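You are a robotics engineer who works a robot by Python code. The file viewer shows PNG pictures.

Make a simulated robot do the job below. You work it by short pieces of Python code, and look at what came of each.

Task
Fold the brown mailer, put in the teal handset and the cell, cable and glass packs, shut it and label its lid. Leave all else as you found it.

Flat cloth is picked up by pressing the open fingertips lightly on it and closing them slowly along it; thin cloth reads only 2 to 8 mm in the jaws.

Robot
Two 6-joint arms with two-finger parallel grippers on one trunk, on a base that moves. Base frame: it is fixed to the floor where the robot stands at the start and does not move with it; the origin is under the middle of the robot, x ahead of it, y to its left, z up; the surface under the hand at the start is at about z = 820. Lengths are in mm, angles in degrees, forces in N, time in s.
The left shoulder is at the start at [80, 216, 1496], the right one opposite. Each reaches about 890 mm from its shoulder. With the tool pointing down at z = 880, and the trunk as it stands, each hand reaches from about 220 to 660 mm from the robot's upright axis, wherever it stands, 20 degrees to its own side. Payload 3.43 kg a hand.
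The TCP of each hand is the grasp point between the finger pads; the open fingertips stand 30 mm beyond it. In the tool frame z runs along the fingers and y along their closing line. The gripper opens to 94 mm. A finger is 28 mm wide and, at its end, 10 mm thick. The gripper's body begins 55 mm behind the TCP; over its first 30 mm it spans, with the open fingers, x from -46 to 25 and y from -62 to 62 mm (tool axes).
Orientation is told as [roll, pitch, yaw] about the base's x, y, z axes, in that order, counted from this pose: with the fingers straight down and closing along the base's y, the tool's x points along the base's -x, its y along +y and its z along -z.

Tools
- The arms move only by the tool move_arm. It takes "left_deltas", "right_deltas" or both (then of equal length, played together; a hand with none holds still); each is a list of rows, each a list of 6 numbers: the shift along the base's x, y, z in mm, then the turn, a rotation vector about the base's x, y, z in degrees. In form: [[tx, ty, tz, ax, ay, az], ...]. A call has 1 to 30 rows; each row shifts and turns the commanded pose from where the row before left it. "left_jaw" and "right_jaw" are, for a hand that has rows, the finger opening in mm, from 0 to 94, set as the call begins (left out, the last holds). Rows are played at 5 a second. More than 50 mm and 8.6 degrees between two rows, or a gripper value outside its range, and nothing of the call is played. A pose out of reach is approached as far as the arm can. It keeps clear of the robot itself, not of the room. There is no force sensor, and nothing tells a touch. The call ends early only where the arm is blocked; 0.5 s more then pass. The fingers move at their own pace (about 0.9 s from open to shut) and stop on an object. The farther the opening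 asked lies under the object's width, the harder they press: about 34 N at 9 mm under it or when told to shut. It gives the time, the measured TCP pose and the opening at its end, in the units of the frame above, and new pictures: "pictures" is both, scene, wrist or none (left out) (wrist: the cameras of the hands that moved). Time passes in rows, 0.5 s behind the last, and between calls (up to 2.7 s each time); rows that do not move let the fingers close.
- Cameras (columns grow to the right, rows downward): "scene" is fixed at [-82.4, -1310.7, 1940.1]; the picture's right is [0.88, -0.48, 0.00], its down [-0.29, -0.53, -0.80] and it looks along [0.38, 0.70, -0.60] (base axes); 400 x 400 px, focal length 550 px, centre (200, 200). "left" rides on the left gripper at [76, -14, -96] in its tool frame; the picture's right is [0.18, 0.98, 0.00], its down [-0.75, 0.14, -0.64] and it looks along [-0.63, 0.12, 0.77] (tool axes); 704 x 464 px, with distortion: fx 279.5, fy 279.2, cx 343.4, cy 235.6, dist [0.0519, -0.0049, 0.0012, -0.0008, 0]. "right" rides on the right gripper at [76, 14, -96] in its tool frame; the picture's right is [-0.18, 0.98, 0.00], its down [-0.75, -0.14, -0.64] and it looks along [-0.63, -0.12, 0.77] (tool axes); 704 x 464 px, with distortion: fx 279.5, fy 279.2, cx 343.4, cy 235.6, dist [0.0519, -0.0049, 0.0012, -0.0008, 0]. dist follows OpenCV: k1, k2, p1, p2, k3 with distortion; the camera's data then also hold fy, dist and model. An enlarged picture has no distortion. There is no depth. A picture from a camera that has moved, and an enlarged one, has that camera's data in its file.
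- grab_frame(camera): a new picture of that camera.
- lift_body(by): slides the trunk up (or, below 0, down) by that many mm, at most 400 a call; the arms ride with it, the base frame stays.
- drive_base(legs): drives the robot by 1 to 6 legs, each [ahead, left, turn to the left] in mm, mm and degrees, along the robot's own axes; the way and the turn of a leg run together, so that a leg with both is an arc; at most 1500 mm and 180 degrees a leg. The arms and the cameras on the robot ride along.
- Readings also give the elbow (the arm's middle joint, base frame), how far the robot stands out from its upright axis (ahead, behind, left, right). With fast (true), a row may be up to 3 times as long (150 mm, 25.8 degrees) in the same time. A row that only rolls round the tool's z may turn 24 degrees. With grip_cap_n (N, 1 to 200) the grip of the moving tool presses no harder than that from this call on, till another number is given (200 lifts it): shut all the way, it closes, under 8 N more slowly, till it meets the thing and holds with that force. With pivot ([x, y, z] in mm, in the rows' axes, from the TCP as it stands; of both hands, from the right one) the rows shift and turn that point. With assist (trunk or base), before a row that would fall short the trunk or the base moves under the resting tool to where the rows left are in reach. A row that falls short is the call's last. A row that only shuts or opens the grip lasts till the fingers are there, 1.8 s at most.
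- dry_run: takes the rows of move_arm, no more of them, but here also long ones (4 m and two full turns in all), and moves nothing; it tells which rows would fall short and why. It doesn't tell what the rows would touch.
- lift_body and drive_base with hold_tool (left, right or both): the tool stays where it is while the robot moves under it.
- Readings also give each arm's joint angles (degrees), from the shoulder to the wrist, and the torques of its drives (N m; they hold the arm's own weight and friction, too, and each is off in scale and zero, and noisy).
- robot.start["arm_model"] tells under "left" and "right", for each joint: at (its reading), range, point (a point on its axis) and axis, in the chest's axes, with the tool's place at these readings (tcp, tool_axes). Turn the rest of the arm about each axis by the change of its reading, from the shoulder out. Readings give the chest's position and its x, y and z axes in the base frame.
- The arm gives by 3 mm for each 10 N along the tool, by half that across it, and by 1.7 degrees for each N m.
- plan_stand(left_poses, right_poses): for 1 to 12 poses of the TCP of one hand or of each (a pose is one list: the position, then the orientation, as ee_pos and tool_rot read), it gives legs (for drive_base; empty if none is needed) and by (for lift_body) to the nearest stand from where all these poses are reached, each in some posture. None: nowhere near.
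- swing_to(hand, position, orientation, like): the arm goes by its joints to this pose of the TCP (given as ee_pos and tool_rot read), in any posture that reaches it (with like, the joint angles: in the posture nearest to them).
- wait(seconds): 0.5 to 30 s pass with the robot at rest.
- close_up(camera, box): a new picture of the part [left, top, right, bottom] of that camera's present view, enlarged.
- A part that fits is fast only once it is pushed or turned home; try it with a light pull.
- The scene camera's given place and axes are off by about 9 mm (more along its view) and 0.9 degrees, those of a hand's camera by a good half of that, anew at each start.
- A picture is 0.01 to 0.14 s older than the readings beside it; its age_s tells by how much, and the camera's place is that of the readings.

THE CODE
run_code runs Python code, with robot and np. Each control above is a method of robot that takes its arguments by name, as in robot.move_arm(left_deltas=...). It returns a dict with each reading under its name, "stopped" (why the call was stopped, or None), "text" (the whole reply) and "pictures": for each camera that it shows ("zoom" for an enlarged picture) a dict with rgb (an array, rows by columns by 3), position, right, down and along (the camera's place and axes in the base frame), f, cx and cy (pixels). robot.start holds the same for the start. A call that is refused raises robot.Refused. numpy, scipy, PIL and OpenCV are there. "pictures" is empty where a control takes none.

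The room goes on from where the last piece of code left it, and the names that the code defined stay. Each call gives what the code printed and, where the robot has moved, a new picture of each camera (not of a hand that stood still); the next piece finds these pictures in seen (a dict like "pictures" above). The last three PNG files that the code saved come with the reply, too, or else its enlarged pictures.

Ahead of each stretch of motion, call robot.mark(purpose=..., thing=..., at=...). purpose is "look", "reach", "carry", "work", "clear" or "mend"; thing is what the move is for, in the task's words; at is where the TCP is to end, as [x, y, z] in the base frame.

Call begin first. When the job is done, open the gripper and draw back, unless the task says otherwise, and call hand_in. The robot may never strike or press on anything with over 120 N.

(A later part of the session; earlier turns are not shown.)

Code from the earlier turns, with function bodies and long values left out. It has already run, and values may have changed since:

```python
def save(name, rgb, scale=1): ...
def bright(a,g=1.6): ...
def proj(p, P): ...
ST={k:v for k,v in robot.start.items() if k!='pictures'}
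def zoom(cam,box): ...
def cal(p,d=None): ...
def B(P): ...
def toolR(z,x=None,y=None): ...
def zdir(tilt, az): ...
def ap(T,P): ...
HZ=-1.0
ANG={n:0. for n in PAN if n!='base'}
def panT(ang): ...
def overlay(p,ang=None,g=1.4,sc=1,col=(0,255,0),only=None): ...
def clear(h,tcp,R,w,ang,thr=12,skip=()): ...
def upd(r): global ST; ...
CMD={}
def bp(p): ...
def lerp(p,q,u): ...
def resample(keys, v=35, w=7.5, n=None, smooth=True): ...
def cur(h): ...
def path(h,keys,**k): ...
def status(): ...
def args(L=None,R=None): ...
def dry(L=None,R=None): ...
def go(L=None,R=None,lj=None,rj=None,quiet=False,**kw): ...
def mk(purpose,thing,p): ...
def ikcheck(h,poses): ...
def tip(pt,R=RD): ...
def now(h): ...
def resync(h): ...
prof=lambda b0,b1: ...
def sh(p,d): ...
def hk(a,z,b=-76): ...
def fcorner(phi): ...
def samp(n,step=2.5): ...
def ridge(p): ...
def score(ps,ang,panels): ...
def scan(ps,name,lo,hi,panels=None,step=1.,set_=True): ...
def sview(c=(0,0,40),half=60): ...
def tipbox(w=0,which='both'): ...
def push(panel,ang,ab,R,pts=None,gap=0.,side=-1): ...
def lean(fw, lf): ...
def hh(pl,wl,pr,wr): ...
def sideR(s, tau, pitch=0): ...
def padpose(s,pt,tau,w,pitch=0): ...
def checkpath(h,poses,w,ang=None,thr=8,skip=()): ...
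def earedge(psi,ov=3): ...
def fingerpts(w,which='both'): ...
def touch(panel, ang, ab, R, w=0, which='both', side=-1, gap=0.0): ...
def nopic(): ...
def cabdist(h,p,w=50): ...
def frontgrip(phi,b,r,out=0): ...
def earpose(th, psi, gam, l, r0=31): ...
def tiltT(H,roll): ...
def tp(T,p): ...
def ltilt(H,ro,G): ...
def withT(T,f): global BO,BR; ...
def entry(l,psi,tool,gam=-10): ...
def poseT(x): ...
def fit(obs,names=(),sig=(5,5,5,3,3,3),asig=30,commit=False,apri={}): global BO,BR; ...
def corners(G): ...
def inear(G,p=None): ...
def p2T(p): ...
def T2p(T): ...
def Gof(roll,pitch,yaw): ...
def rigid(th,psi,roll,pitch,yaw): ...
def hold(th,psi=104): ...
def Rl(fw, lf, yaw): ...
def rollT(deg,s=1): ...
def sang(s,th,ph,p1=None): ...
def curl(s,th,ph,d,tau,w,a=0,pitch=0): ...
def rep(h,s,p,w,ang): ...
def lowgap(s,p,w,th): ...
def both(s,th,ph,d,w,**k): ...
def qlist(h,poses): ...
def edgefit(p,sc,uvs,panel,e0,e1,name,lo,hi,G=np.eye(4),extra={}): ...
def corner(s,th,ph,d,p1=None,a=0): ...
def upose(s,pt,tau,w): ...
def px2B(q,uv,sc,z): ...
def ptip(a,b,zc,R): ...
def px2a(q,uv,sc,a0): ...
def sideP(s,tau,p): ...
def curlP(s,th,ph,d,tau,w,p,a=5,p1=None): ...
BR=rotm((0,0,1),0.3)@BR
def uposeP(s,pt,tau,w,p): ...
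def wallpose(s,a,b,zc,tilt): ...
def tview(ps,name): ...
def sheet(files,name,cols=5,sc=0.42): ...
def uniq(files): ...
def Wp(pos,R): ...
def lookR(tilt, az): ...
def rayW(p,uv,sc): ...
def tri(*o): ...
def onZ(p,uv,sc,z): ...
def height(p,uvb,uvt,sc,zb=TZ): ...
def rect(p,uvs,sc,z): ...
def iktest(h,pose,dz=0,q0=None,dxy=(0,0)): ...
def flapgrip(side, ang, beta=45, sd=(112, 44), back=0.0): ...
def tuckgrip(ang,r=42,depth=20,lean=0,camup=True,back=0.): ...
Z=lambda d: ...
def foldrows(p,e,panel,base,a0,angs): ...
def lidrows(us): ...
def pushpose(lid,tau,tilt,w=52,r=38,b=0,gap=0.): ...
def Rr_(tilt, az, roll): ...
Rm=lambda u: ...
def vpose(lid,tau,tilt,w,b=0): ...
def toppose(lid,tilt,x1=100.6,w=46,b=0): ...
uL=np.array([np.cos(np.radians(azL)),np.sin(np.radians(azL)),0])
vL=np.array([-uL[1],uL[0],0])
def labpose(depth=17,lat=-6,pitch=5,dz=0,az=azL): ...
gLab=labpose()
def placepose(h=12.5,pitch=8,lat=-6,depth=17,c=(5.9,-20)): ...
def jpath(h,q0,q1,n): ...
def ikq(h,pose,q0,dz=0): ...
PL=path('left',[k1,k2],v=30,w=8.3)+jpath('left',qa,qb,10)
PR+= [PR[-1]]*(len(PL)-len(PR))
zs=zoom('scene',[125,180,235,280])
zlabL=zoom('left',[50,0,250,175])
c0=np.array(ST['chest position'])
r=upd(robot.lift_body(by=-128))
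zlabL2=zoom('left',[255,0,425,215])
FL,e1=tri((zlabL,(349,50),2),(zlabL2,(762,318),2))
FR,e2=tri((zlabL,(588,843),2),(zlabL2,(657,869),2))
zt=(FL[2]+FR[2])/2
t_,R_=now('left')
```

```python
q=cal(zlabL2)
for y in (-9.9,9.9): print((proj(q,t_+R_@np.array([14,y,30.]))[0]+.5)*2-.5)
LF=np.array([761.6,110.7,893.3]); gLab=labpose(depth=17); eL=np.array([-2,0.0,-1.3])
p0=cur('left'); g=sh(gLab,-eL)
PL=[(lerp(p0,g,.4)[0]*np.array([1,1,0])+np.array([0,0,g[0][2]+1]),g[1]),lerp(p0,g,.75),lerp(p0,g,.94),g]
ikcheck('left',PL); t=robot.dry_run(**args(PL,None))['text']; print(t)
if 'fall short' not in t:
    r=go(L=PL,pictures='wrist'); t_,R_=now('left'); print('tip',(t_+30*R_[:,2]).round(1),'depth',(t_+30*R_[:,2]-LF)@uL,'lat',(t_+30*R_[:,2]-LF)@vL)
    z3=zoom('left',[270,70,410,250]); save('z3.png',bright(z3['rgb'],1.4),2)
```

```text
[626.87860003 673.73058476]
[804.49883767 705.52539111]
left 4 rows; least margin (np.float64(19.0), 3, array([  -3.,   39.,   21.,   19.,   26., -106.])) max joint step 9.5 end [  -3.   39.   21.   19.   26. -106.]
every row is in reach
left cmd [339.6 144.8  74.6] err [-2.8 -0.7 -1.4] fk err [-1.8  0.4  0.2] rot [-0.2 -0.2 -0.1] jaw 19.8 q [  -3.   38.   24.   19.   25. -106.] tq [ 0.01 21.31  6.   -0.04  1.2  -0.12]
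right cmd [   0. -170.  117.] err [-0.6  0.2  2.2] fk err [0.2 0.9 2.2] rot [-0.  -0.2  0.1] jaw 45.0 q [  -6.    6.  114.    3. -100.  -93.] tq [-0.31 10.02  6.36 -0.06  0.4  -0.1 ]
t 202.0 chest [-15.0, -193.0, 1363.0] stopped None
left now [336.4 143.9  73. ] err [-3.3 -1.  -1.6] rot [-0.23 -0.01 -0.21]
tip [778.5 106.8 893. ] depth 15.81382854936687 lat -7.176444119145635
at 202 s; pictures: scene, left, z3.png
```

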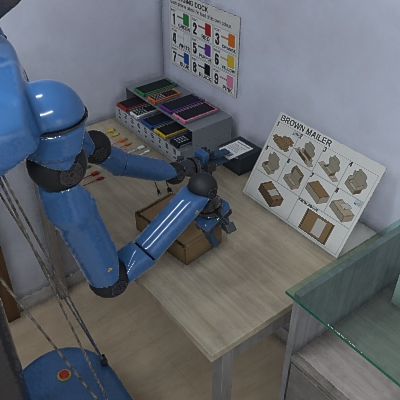

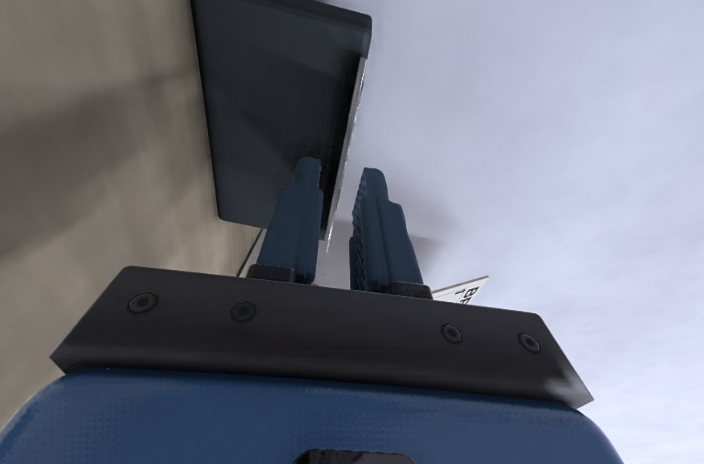

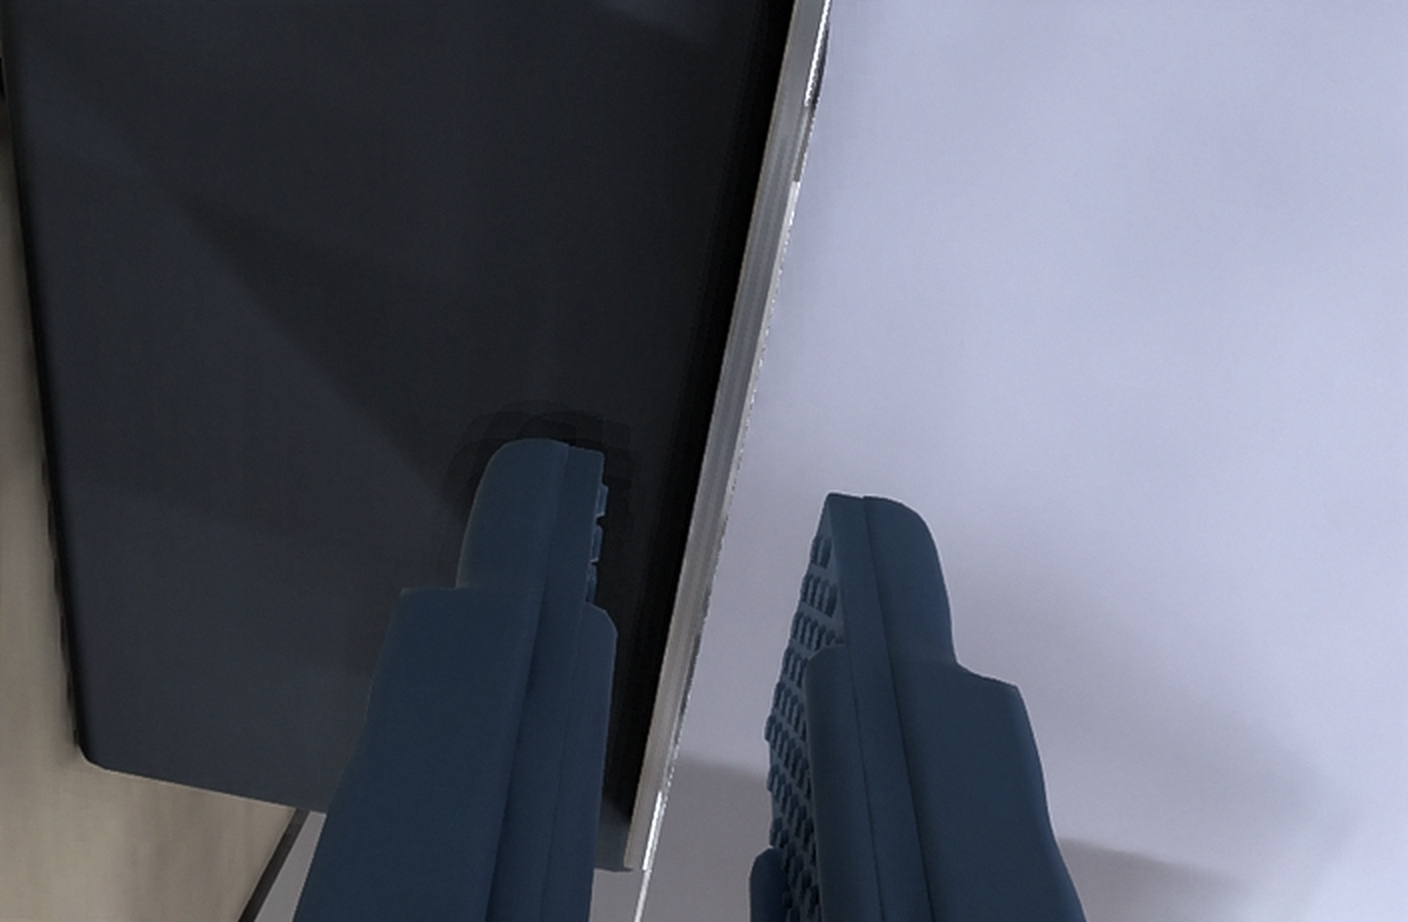

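```python
p0=cur('left'); g=sh(p0,(1.2,0,1.8))
r=go(L=[g],lj=0,quiet=True); print('jaw',ST['left_gripper_width']); t0_,R0_=now('left'); gripLab=(t0_,R0_)
uB=BR.T@uL
mk('carry','label',placepose())
r=go(L=[sh(g,-2*uB+(0,0,3)),sh(g,-6*uB+(0,0,9)),sh(g,-12*uB+(0,0,17))],pictures='both'); now('left')
z3=zoom('left',[250,0,430,250]); save('z3.png',bright(z3['rgb'],1.4),2)
zs=zoom('scene',[190,120,275,190]); save('zs.png',bright(zs['rgb'],1.3),2.2)
```

```text
jaw 0.1
left now [337.6 143.8  76.1] err [-3.2 -1.  -0.3] rot [ 0.1  -0.06 -0.1 ]
left cmd [328.9 145.8  93.4] err [-0.6 -3.2 -1.5] fk err [-1.2 -2.9 -0.3] rot [ 0.   0.2 -0.1] jaw 0.1 q [  -4.   30.   42.   34.   15. -122.] tq [-0.38 19.72  6.69 -0.16  1.16 -0.12]
right cmd [   0. -170.  117.] err [-0.5  0.2  2.1] fk err [0.6 0.9 2.2] rot [-0.  -0.2  0.1] jaw 45.0 q [  -6.    6.  114.    3. -100.  -93.] tq [-0.26 10.56  6.41 -0.08  0.43 -0.1 ]
t 204.0 chest [-14.9, -193.0, 1363.0] stopped None
left now [327.  143.3  91.5] err [-1.9 -2.5 -1.9] rot [ 0.19  0.28 -0.11]
at 204 s; pictures: scene, left, z3.png, zs.png
```

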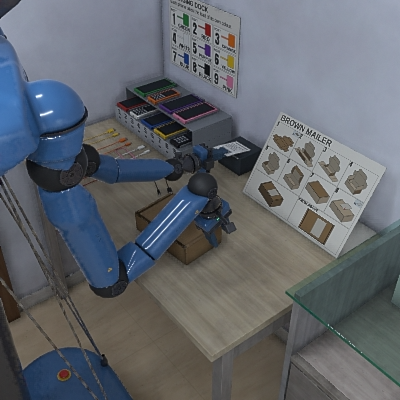

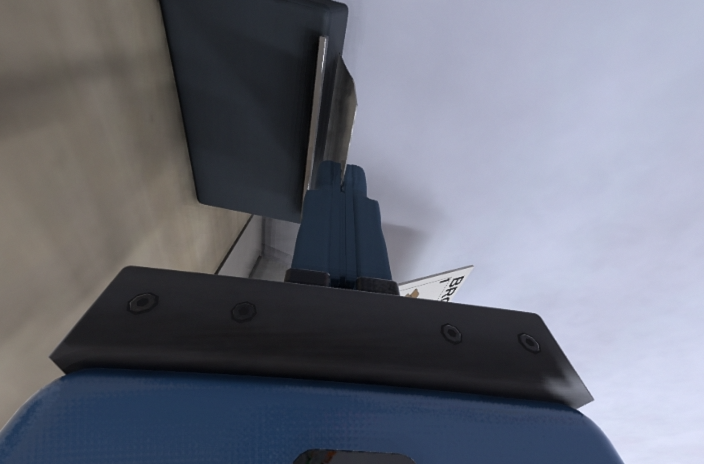

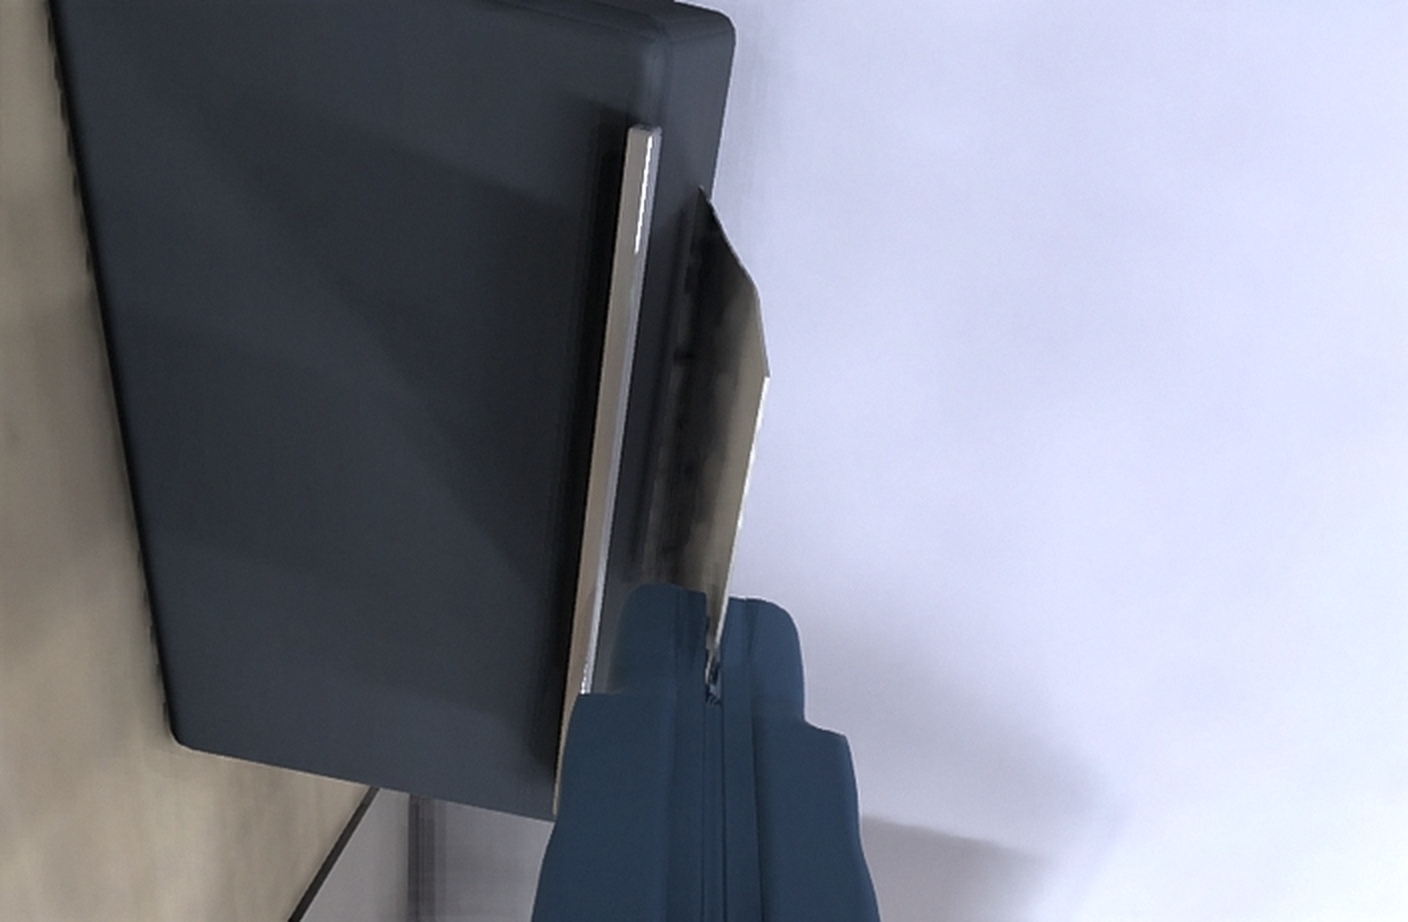

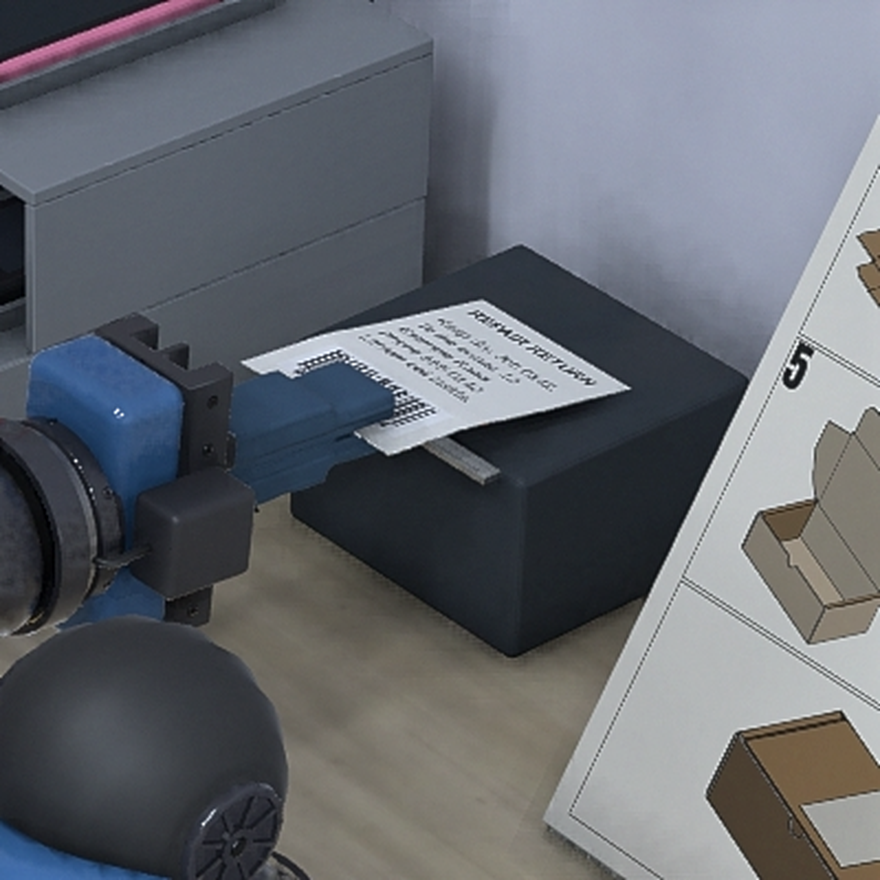

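```python
c0=np.array(ST['chest position']); r=upd(robot.lift_body(by=110)); print(r['stopped'],np.array(ST['chest position'])-c0)
for h in('left','right'): CMD[h]=(CMD[h][0]+np.array([0,0,110.]),CMD[h][1])
status(); t_,R_=now('left'); now('right')
z3=zoom('left',[230,0,430,250]); save('z3.png',bright(z3['rgb'],1.2),2)
zs=zoom('scene',[185,100,275,180]); save('zs.png',bright(zs['rgb'],1.3),2.2)
```

```text
None [  0.9   0.8 109.1]
left cmd [328.9 145.8 203.4] err [-1.9 -2.6 -1.9] fk err [-0.1 -1.2 -1.7] rot [ 0.   0.2 -0.1] jaw 0.1 q [  -4.   30.   42.   33.   15. -122.] tq [ 0.14 19.81  6.85 -0.04  1.08 -0.14]
right cmd [   0. -170.  227.] err [1.4 1.3 1.9] fk err [2.1 2.1 1.9] rot [-0.  -0.2  0.1] jaw 45.0 q [  -6.    6.  114.    3. -100.  -93.] tq [ 0.09  9.51  6.54 -0.07  0.42 -0.03]
t 205.9 chest [-14.0, -192.2, 1472.1] stopped None
left now [327.1 144.8 200.2] err [-1.7 -1.  -3.2] rot [ 0.1   0.25 -0.17]
right now [   1.5 -169.   228.9] err [1.5 1.  1.9] rot [-0.03  0.13  0.16]
at 206 s; pictures: scene, right, left, z3.png, zs.png
```

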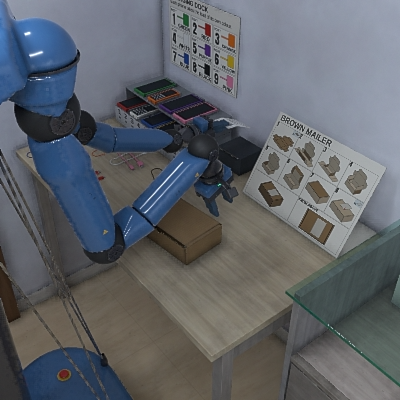

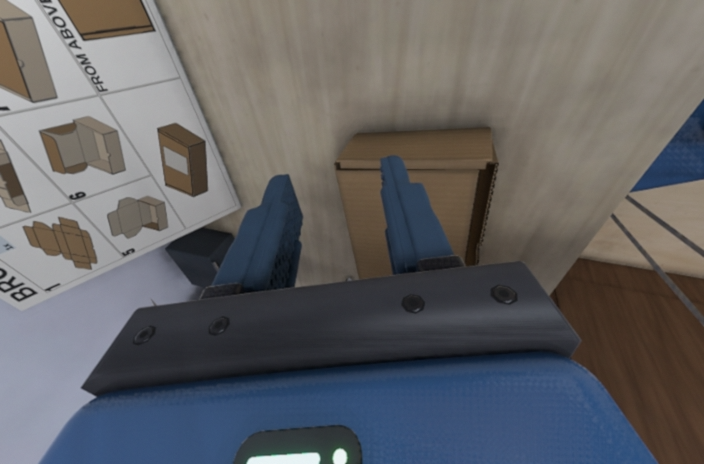

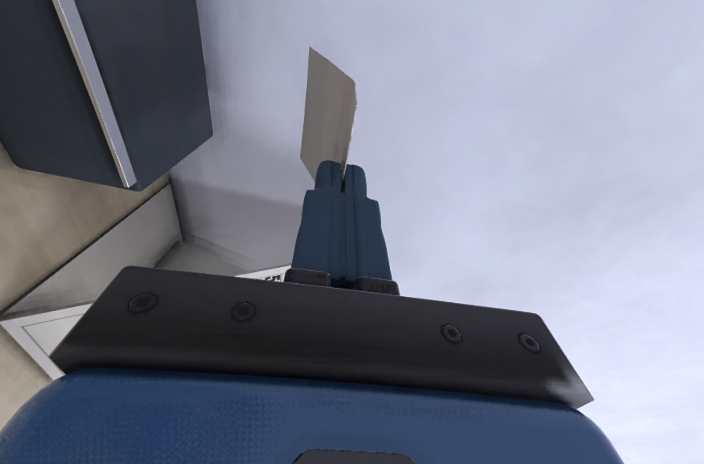

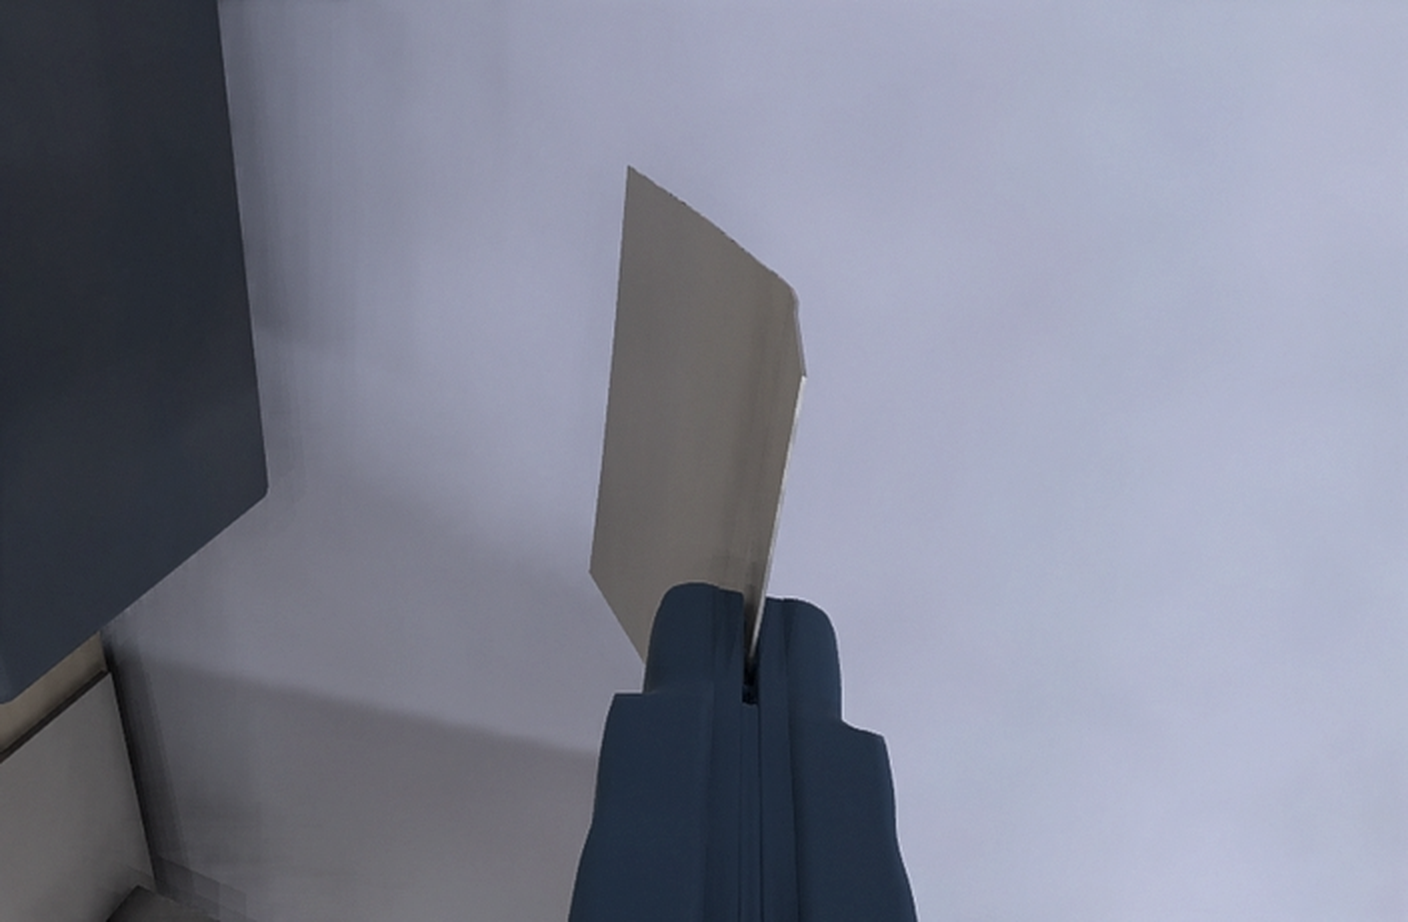

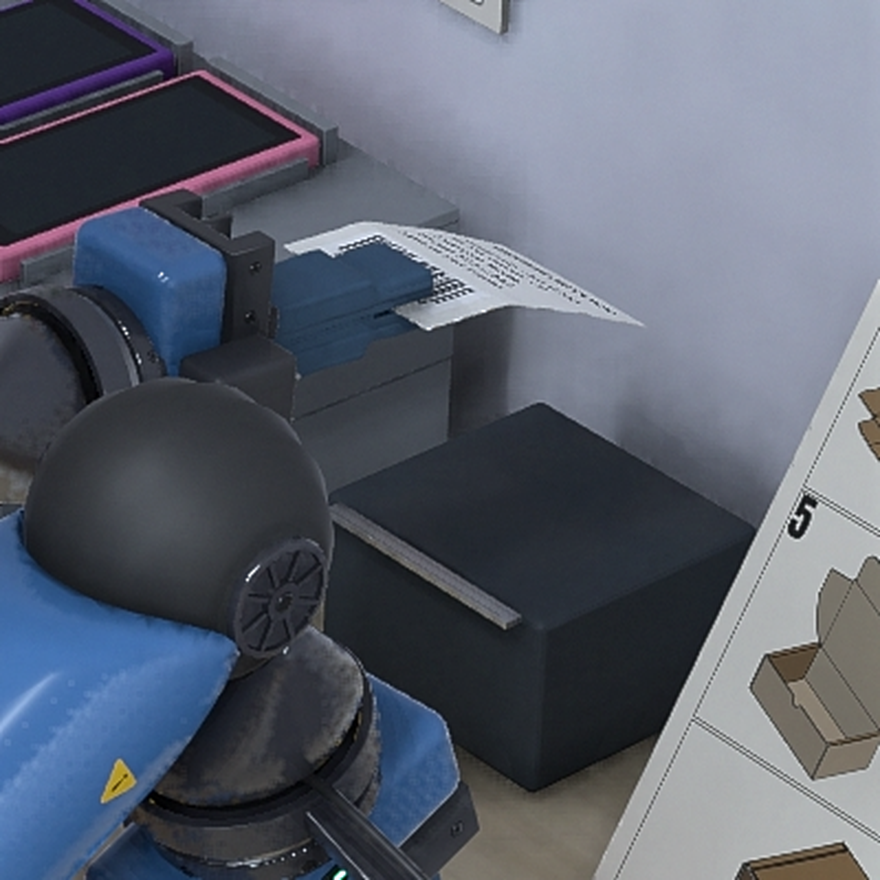

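```python
def toT(X): return (R_.T@(X-t_)).round(1)
for nm,ul,us_ in [('far L',(628,166),(502,245)),('far R',(590,572),(646,327)),('near L',(806,377),(284,246))]:
    X,e=tri((z3,ul,2),(zs,us_,2.2)); print(nm,toT(X),round(e,1))
def onx(p,uv,sc,x):
    o,d=rayW(p,uv,sc); o=R_.T@(o-t_); d=R_.T@d; return (o+d*(x-o[0])/d[0]).round(1)
for x in (44,45.2,46.4): print(x,onx(z3,(628,166),2,x),onx(z3,(590,572),2,x-76),onx(z3,(806,377),2,x),onx(z3,(796,295),2,x))
tt=gripLab[0]; RR=gripLab[1]; print('at grip',(RR.T@(FL-tt)).round(1),(RR.T@(FR-tt)).round(1))
```

```text
far L [ 44.5 -27.4 122. ] 0.4
far R [-31.4 -27.4 121.9] 0.0
near L [44.6 -0.6 13.5] 0.2
44 [ 44.  -27.9 124.2] [-32.  -27.6 123.2] [44.  -0.2 16.1] [44.  -0.1 51.7]
45.2 [ 45.2 -27.2 115.1] [-30.8 -27.4 120.7] [45.2 -0.6 11.5] [45.2 -0.5 45.6]
46.4 [ 46.4 -26.5 106. ] [-29.6 -27.2 118.2] [46.4 -1.1  6.8] [46.4 -1.  39.5]
at grip [45.  -4.9 13.3] [-31.   -4.5  13.2]
at 206 s; pictures: none, as the robot has not moved
```

```python
zrb=zoom('right',[320,110,520,270]); save('zrb.png',overlay(zrb,sc=2,only=['F','oR','lid','K']))
Rp=toolR(zdir(85,0),x=(0,1,0))
def labat(h,afar=63.3,bc=-20):
    # h: fingertip height over the lid; far edge kept at afar
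    run=np.interp(h,[12,24,35.3],[96.6,93.6,89.3]); return tip((afar-run,bc-6.6,67.8+h),Rp)
p0=cur('left'); hov=labat(35.3); eL=np.array([-1.5,-1.5,-2.5]); hov=sh(hov,(0,0,9))
keys=[(np.array([150,50,200.]),Rp),(np.array([-15,-15,175.]),Rp),sh(hov,np.array([0,0,16])-eL)]
PL=[lerp(p0,keys[0],.08)]; PL+=resample([PL[0]]+keys,v=34)+[sh(hov,np.array([0,0,4])-eL),sh(hov,-eL)]
ikcheck('left',PL); qlist('left',PL[::3]); checkpath('left',PL,0,thr=25); print(min(hh(p,0,cur('right'),46) for p in PL))
dry(PL+[sh(labat(12),-eL),sh(labat(12),(-35,0,3))])
```

```text
left 16 rows; least margin (np.float64(-3.0), 6, array([ -28.,    5.,   78.,   89.,   37., -175.])) max joint step 18.2 end [ -61.    0.   68.   87.   70. -159.]
[315. 138. 203.] [  -5.   26.   48.   45.   14. -133.] 39.2 0.0
[228.  92. 201.] [ -15.   13.   68.   82.   23. -169.] 3.2 0.0
[142.  47. 198.] [ -28.    5.   78.   89.   37. -175.] -3.0 0.0
[ 52.  11. 185.] [ -42.   -1.   83.   90.   51. -173.] -1.1 0.0
[-32. -19. 157.] [ -57.   -2.   79.   89.   66. -167.] 4.9 0.0
[-54. -25. 117.] [ -61.    0.   68.   87.   70. -159.] 13.4 0.0
left near: {}
91.9
left hand would fall short: row 14, 15, 17, 18 (row 14: the arm would meet the robot's body; short by 10.0 mm and 0.0 degrees; no clear posture reaches the last pose from here; it does with the base -71.0 mm ahead and -71.0 to the left; it does with the tool turned by [-3.0, -1.0, -30.0] degrees about the base axes; with assist the robot looks for a place from which the rows are in reach)
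at 206 s; pictures: scene, zrb.png
```

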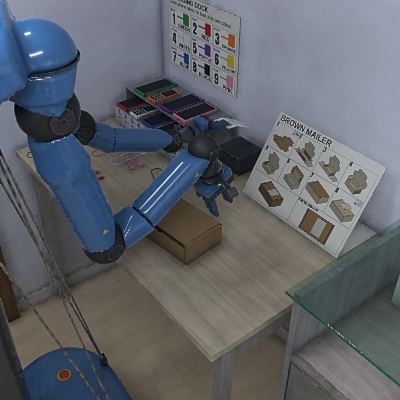

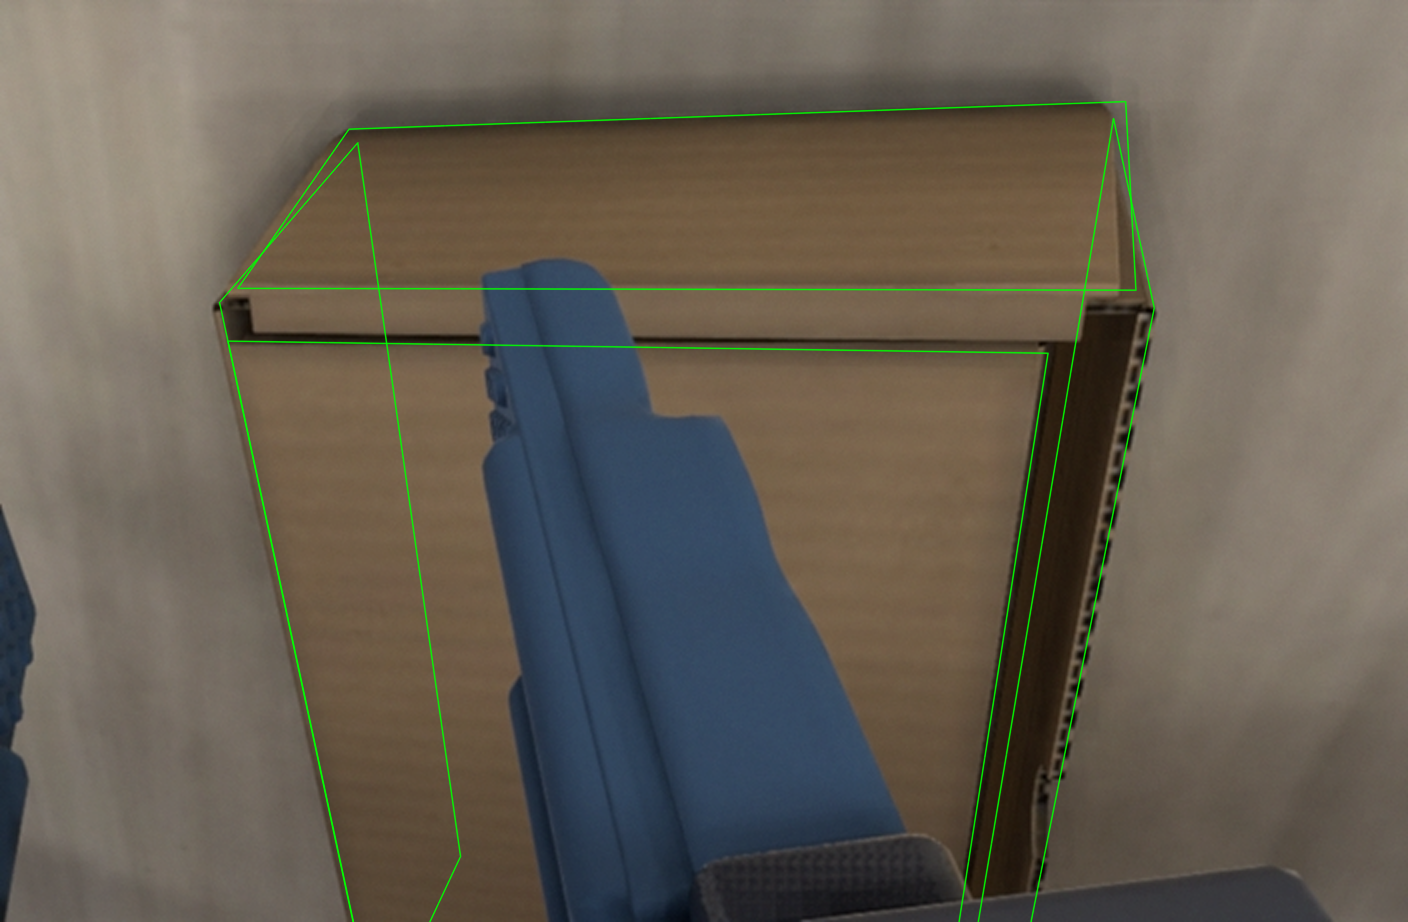

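```python
mk('carry','label',labat(12))
r=upd(robot.drive_base(legs=[[-52,-42,0]])); print(r['stopped'],ST['chest position'])
resync('left'); resync('right'); status()
p0=cur('left')
keys=[(np.array([150,50,152.]),Rp),(np.array([-15,-15,146.]),Rp),sh(hov,np.array([0,0,14])-eL)]
PL=[lerp(p0,keys[0],.1)]; PL+=resample([PL[0]]+keys,v=34)+[sh(hov,np.array([0,0,4])-eL),sh(hov,-eL)]
ikcheck('left',PL); qlist('left',PL[::3]); checkpath('left',PL,0,thr=25); print(min(hh(p,0,cur('right'),46) for p in PL))
dry(PL+[sh(labat(12),-eL),sh(labat(12),(-26,0,3))])
for tilt in (0,6,12): print(tilt,iktest('right',tip((55,-45,68),toolR(zdir(tilt,0),x=(0,-1,0)))),iktest('right',tip((55,5,68),toolR(zdir(tilt,0),x=(0,-1,0)))))
```

```text
None [-66.2, -243.9, 1472.3]
left cmd [265.6 109.6 204.1] err [ 0.3 -0.7  0.1] fk err [0.2 0.4 1. ] rot [-0.  -0.1 -0. ] jaw 0.1 q [  -4.   30.   42.   34.   15. -122.] tq [ 0.23 20.25  6.32 -0.03  1.22 -0.14]
right cmd [ -62.1 -203.   229.7] err [-0.2 -0.1  0.4] fk err [ 0.1 -0.1 -0.1] rot [-0. -0. -0.] jaw 45.0 q [  -6.    6.  114.    3. -100.  -93.] tq [ 0.4  10.49  6.58  0.09  0.56 -0.08]
t 207.5 chest [-66.2, -243.9, 1472.3] stopped None
left 14 rows; least margin (np.float64(9.3), 9, array([ -38.,    1.,   73.,   82.,   48., -163.])) max joint step 10.6 end [ -48.   -0.   68.   82.   58. -157.]
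[254. 104. 199.] [  -5.   28.   45.   39.   16. -127.] 42.5 0.0
[176.  63. 164.] [ -14.   18.   54.   61.   26. -147.] 25.3 0.0
[ 91.  27. 150.] [ -25.    8.   64.   74.   36. -157.] 14.8 0.0
[  3.  -8. 147.] [ -38.    1.   73.   82.   48. -163.] 9.3 0.0
[-54. -25. 121.] [ -48.   -1.   70.   83.   58. -158.] 13.7 0.0
left near: {}
122.3
every row is in reach
0 (array([-24.,  42.,  36.,  -0., -78., -76.]), np.float64(0.0), np.float64(34.1)) (array([-28.,  49.,  22.,  -0., -71., -71.]), np.float64(0.0), np.float64(19.7))
6 (array([-24.,  35.,  49.,  -2., -78., -75.]), np.float64(0.0), np.float64(37.1)) (array([-29.,  39.,  41.,  -2., -75., -70.]), np.float64(0.0), np.float64(39.3))
12 (array([-25.,  29.,  57.,  -3., -75., -74.]), np.float64(0.0), np.float64(39.7)) (array([-30.,  33.,  51.,  -4., -73., -69.]), np.float64(0.0), np.float64(41.9))
at 208 s; pictures: scene, right, left
```

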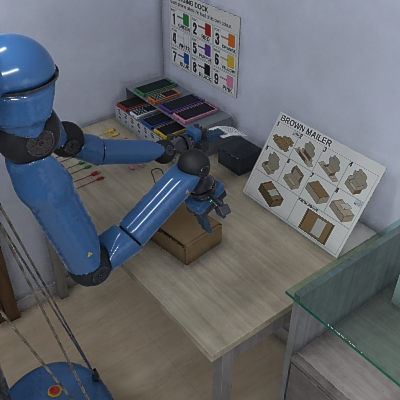

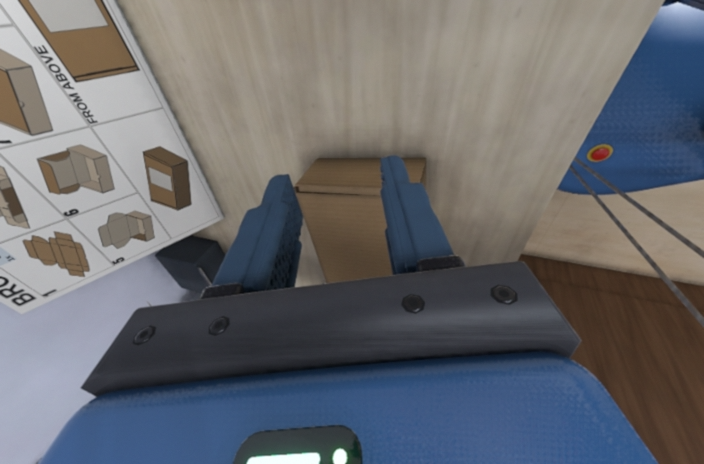

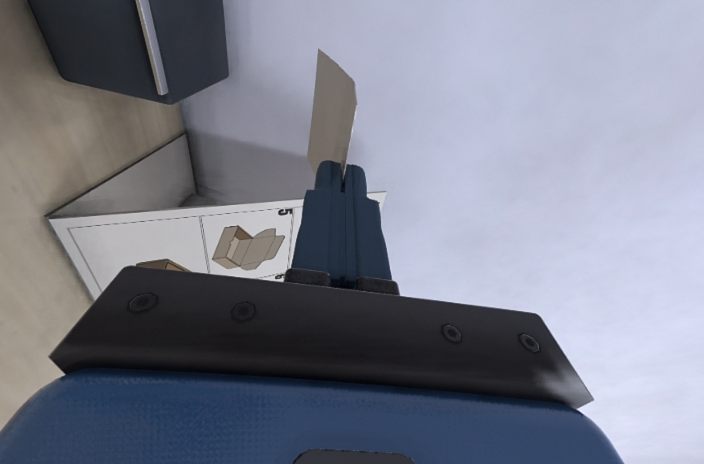

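```python
hov=sh(labat(35.3),(0,0,13))
keys=[(np.array([150,50,156.]),Rp),(np.array([-12,-15,150.]),Rp),sh(hov,(0,0,14))]
PL=[lerp(p0,keys[0],.1)]; PL+=resample([PL[0]]+keys,v=32)+[sh(hov,(0,0,4)),hov]
Rq=toolR(zdir(5,0),x=(0,-1,0)); rdy=tip((52,-100,118),Rq)
PR=[cur('right')]*(len(PL)-8)+path('right',[rdy],n=8)
print(min(hh(a_,0,b_,20) for a_,b_ in zip(PL,PR))); ikcheck('right',PR)
t=robot.dry_run(**args(PL,PR))['text']; print(t)
if 'fall short' not in t:
    r=go(L=PL,R=PR,rj=0,pictures='both'); t_,R_=now('left'); now('right')
    z3=zoom('left',[200,0,430,250]); save('z3.png',overlay(z3,sc=2,g=1.1,only=['lid']))
    zs=zoom('scene',[125,170,235,280]); save('zs.png',overlay(zs,sc=2.5,g=1.2,only=['lid']))
```

```text
68.6
right 14 rows; least margin (np.float64(14.6), 0, array([  -6.,    6.,  114.,    3., -100.,  -93.])) max joint step 8.7 end [-19.  31.  64.  -1. -91. -81.]
every row is in reach
left cmd [-55.9 -26.6 118.7] err [ 2.7  1.  -1.3] fk err [ 2.7  2.3 -1.3] rot [-0.2  0.4 -0.1] jaw 0.1 q [ -48.   -0.   69.   83.   58. -158.] tq [ 0.3  10.01  5.67 -0.97  0.48 -0.09]
right cmd [  49.4 -100.   147.9] err [ 5.   1.3 -0.3] fk err [4.1 1.6 1.2] rot [-0.   0.2  0.1] jaw 0.0 q [-18.  31.  64.  -1. -91. -81.] tq [-0.12 17.99  6.82 -0.09  0.04 -0.06]
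t 211.5 chest [-62.6, -240.0, 1473.3] stopped None
left now [-54.2 -24.8 115.6] err [ 1.7  1.8 -3.1] rot [-0.02  0.34 -0.08]
right now [ 52.8 -99.2 149.4] err [3.4 0.8 1.5] rot [0.02 0.16 0.29]
at 212 s; pictures: scene, right, left, z3.png, zs.png
```

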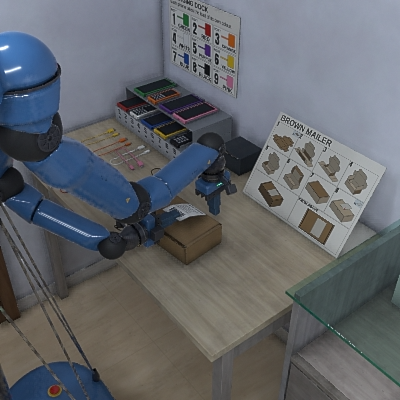

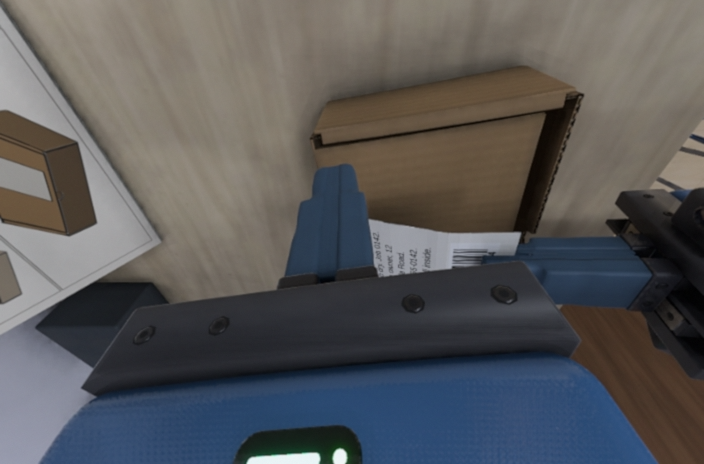

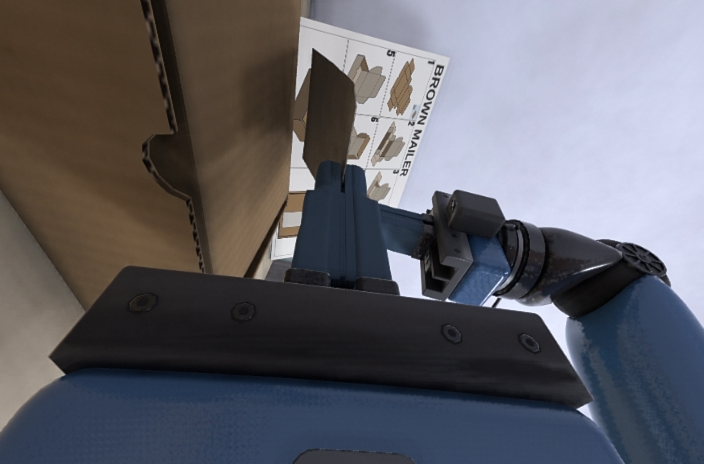

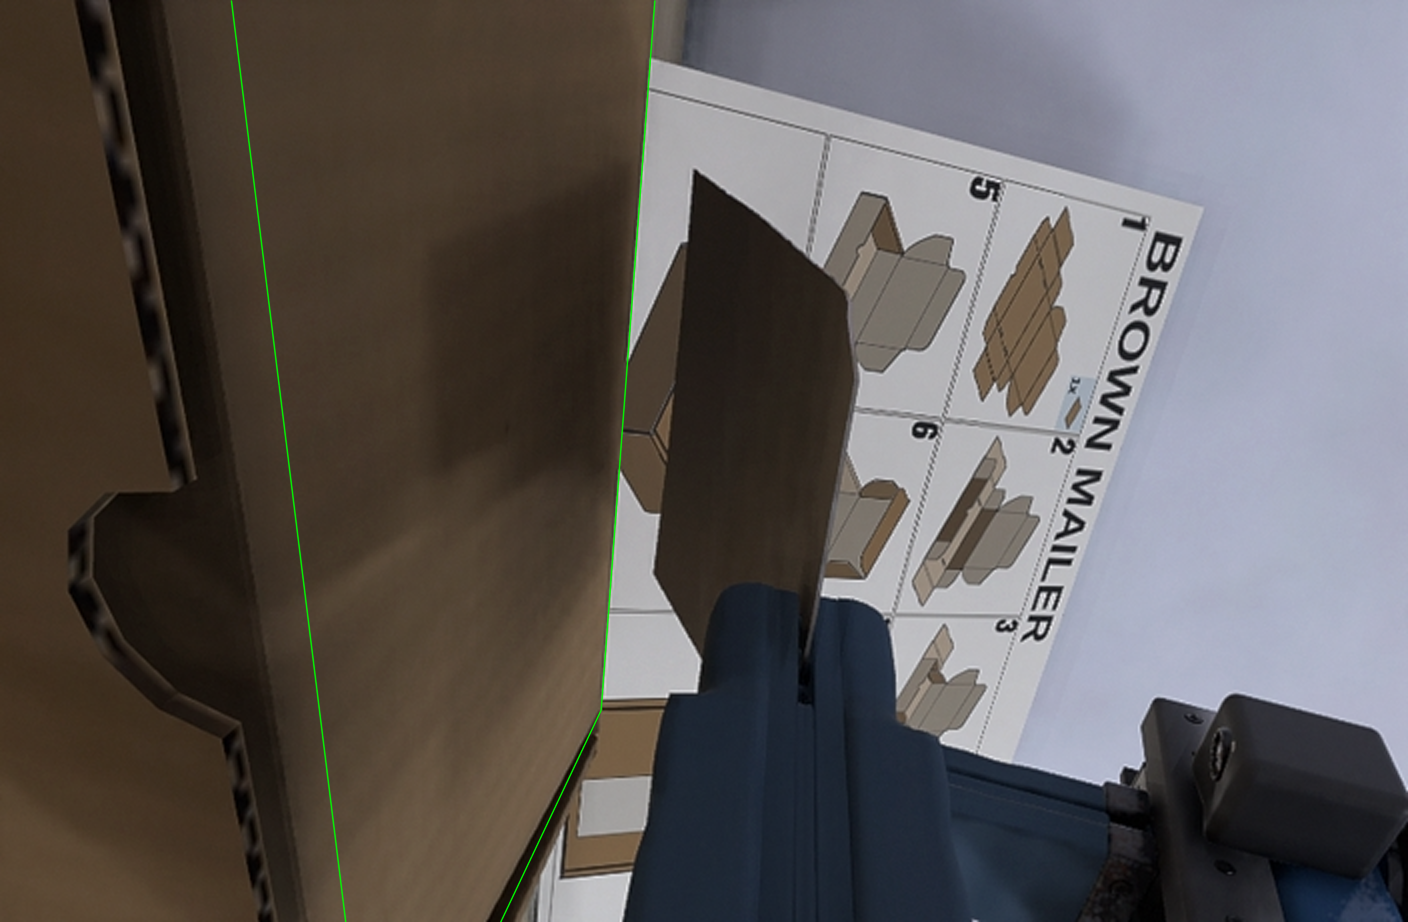

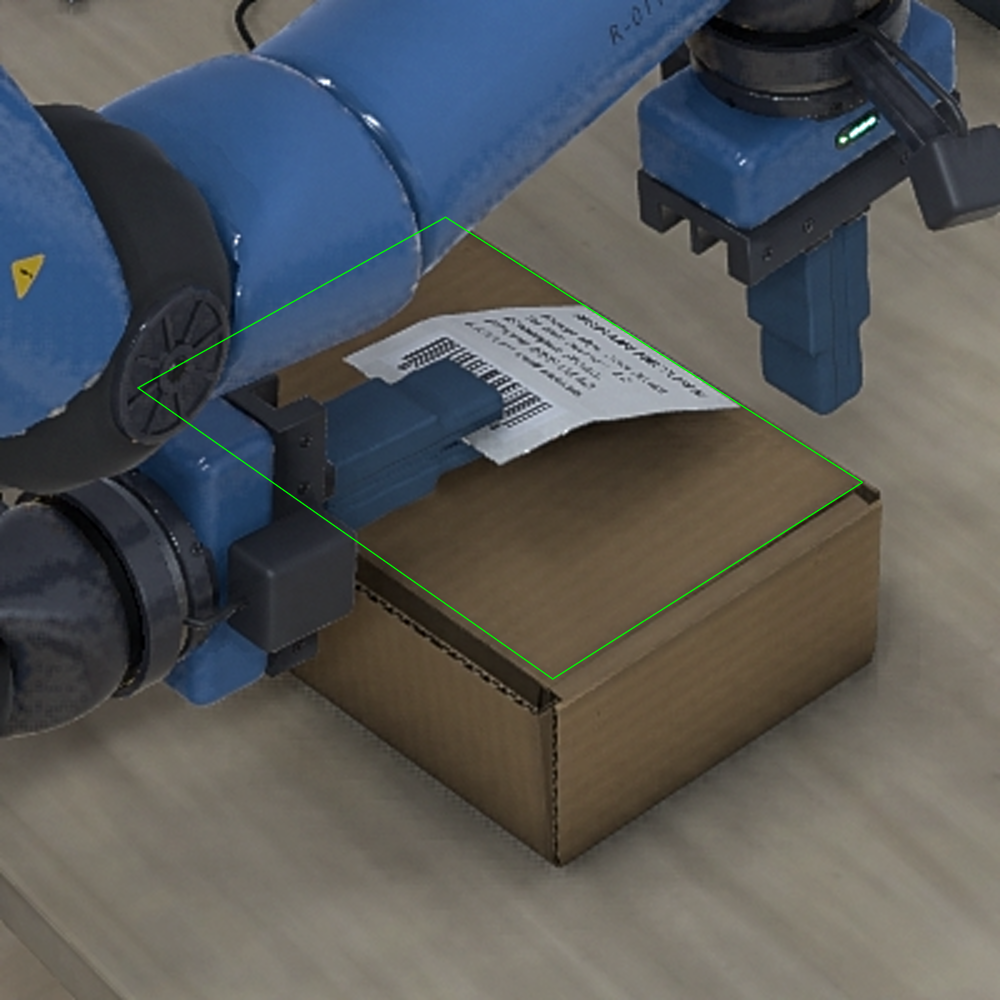

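```python
for nm,ul,us_ in [('far R',(654,573),(739,407)),('near L',(858,377),(345,357)),('far L',(694,169),(583,305))]:
    X,e=tri((z3,ul,2),(zs,us_,2.5)); print(nm,B(X).round(1),toT(X),round(e,1))
for nm,loc in dict(farL=(44.5,-24.5,123),farR=(-31.4,-24.5,123),nearL=(44.6,-.6,13.4),nearR=(-31.4,-.6,13.4)).items(): print(nm,B(t_+R_@np.array(loc)).round(1))
print('notch centre top',px2B(cal(z3),(182,487),2,67).round(1),px2B(cal(z3),(231,731),2,67).round(1))
print('lid back right',px2B(cal(zs),(860,484),2.5,67.5).round(1))
obs=[(zs,2.5,(879,493),'K',(139.7,-110.3)),(zs,2.5,(555,865),'F',(-71.5,-110.3)),(zs,2.5,(535,710),'F',(-139.7,-110.3)),(z3,2,(602,709),'lid',(139.7,-102.3)),(zs,2.5,(549,688),'lid',(279.5,-102.3))]
G=fit(obs,['lid'],sig=(2,2,.3,.2,.2,.5),apri={'lid':3})
print(ap(panT(ANG)['lid'],(279.5,0,HZ-1.1)).round(1))
```

```text
far R [ 65.5 -56.6  78.8] [-31.6 -25.5 122.6] 0.0
near L [-39.6  19.6 113.8] [44.5 -0.4 14.6] 0.2
far L [66.2 19.3 78.7] [ 44.3 -25.5 123.2] 0.5
farL [66.  19.5 79.7]
farR [ 65.9 -56.4  79.8]
nearL [-40.9  19.8 113.7]
nearR [-41.  -56.2 113.8]
notch centre top [-78.1  11.7  67. ] [-77.7 -10.   67. ]
lid back right [  75.6 -103.1   67.5]
pose [-0.3  0.1 -0.  -0.  -0.1  0. ] {'lid': 96.5} res [0.2 1.7 0.7 0.4 0.8]
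[-62.4   0.   64.3]
at 212 s; pictures: none, as the robot has not moved
```

```python
eL=np.array([2.2,1.6,-2.0]); eR=np.array([4.0,1.2,1.0])
def lp(a,z,pitch): return sh(tip((a,-26.6,z),toolR(zdir(90-pitch,0),x=(0,1,0))),-eL)
PL=[lp(-26.7,107,5),lp(-26.9,101.5,5),lp(-29.7,93,6.5),lp(-31.8,85,8),lp(-32.7,80.5,9)]
def rp_(a,b,z): return sh(tip((a,b,z),Rq),-eR)
PR=[rp_(53,-92,117),rp_(52,-72,113),rp_(51,-50,107),rp_(50,-30,98),rp_(50,-21,86),rp_(50,-20,75),rp_(50,-20,69),rp_(50,-20,66)]
PL+=[PL[-1]]*(len(PR)-len(PL))
print(min(hh(a_,0,b_,0) for a_,b_ in zip(PL,PR)),clear('left',*sh(PL[-1],eL),0,ANG,thr=10))
t=robot.dry_run(**args(PL,PR))['text']; print(t)
if 'fall short' not in t:
    mk('work','label',PR[-1])
    r=go(L=PL,R=PR,pictures='both'); t_,R_=now('left'); tr_,Rr2=now('right'); print(B(tr_+30*Rr2[:,2]).round(1))
    z3=zoom('left',[230,0,430,250]); save('z3.png',bright(z3['rgb'],1.4),2)
    zs=zoom('scene',[125,170,235,280]); save('zs.png',overlay(zs,sc=2.5,g=1.2,only=['lid']))
```

```text
56.5 {'f-/F': 4.1, 'f-/lid': 5.5, 'f-/tuck': 5.8}
every row is in reach
left cmd [-64.5 -28.2  87.2] err [ 2.8 -0.3 -3. ] fk err [ 2.7  0.4 -1.4] rot [-0.   0.1  0. ] jaw 0.1 q [ -50.    1.   63.   85.   58. -155.] tq [-1.39  9.87  5.87 -0.9   0.56 -0.11]
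right cmd [ 43.4 -21.2  94.9] err [4.7 2.5 3.7] fk err [3.7 2.2 4.6] rot [-0.   0.1  0.1] jaw 0.0 q [-27.  35.  48.  -2. -79. -73.] tq [-1.65 15.35  3.58  0.36  0.58 -0.01]
t 213.4 chest [-63.0, -240.9, 1473.8] stopped None
left now [-62.3 -27.5  83.3] err [ 2.3  0.7 -3.9] rot [ 0.06  0.04 -0.09]
right now [ 46.5 -19.2  99.5] err [3.1 2.  4.6] rot [-0.04  0.12  0.29]
[ 49.  -19.2  69.6]
at 213 s; pictures: scene, right, left, z3.png, zs.png
```

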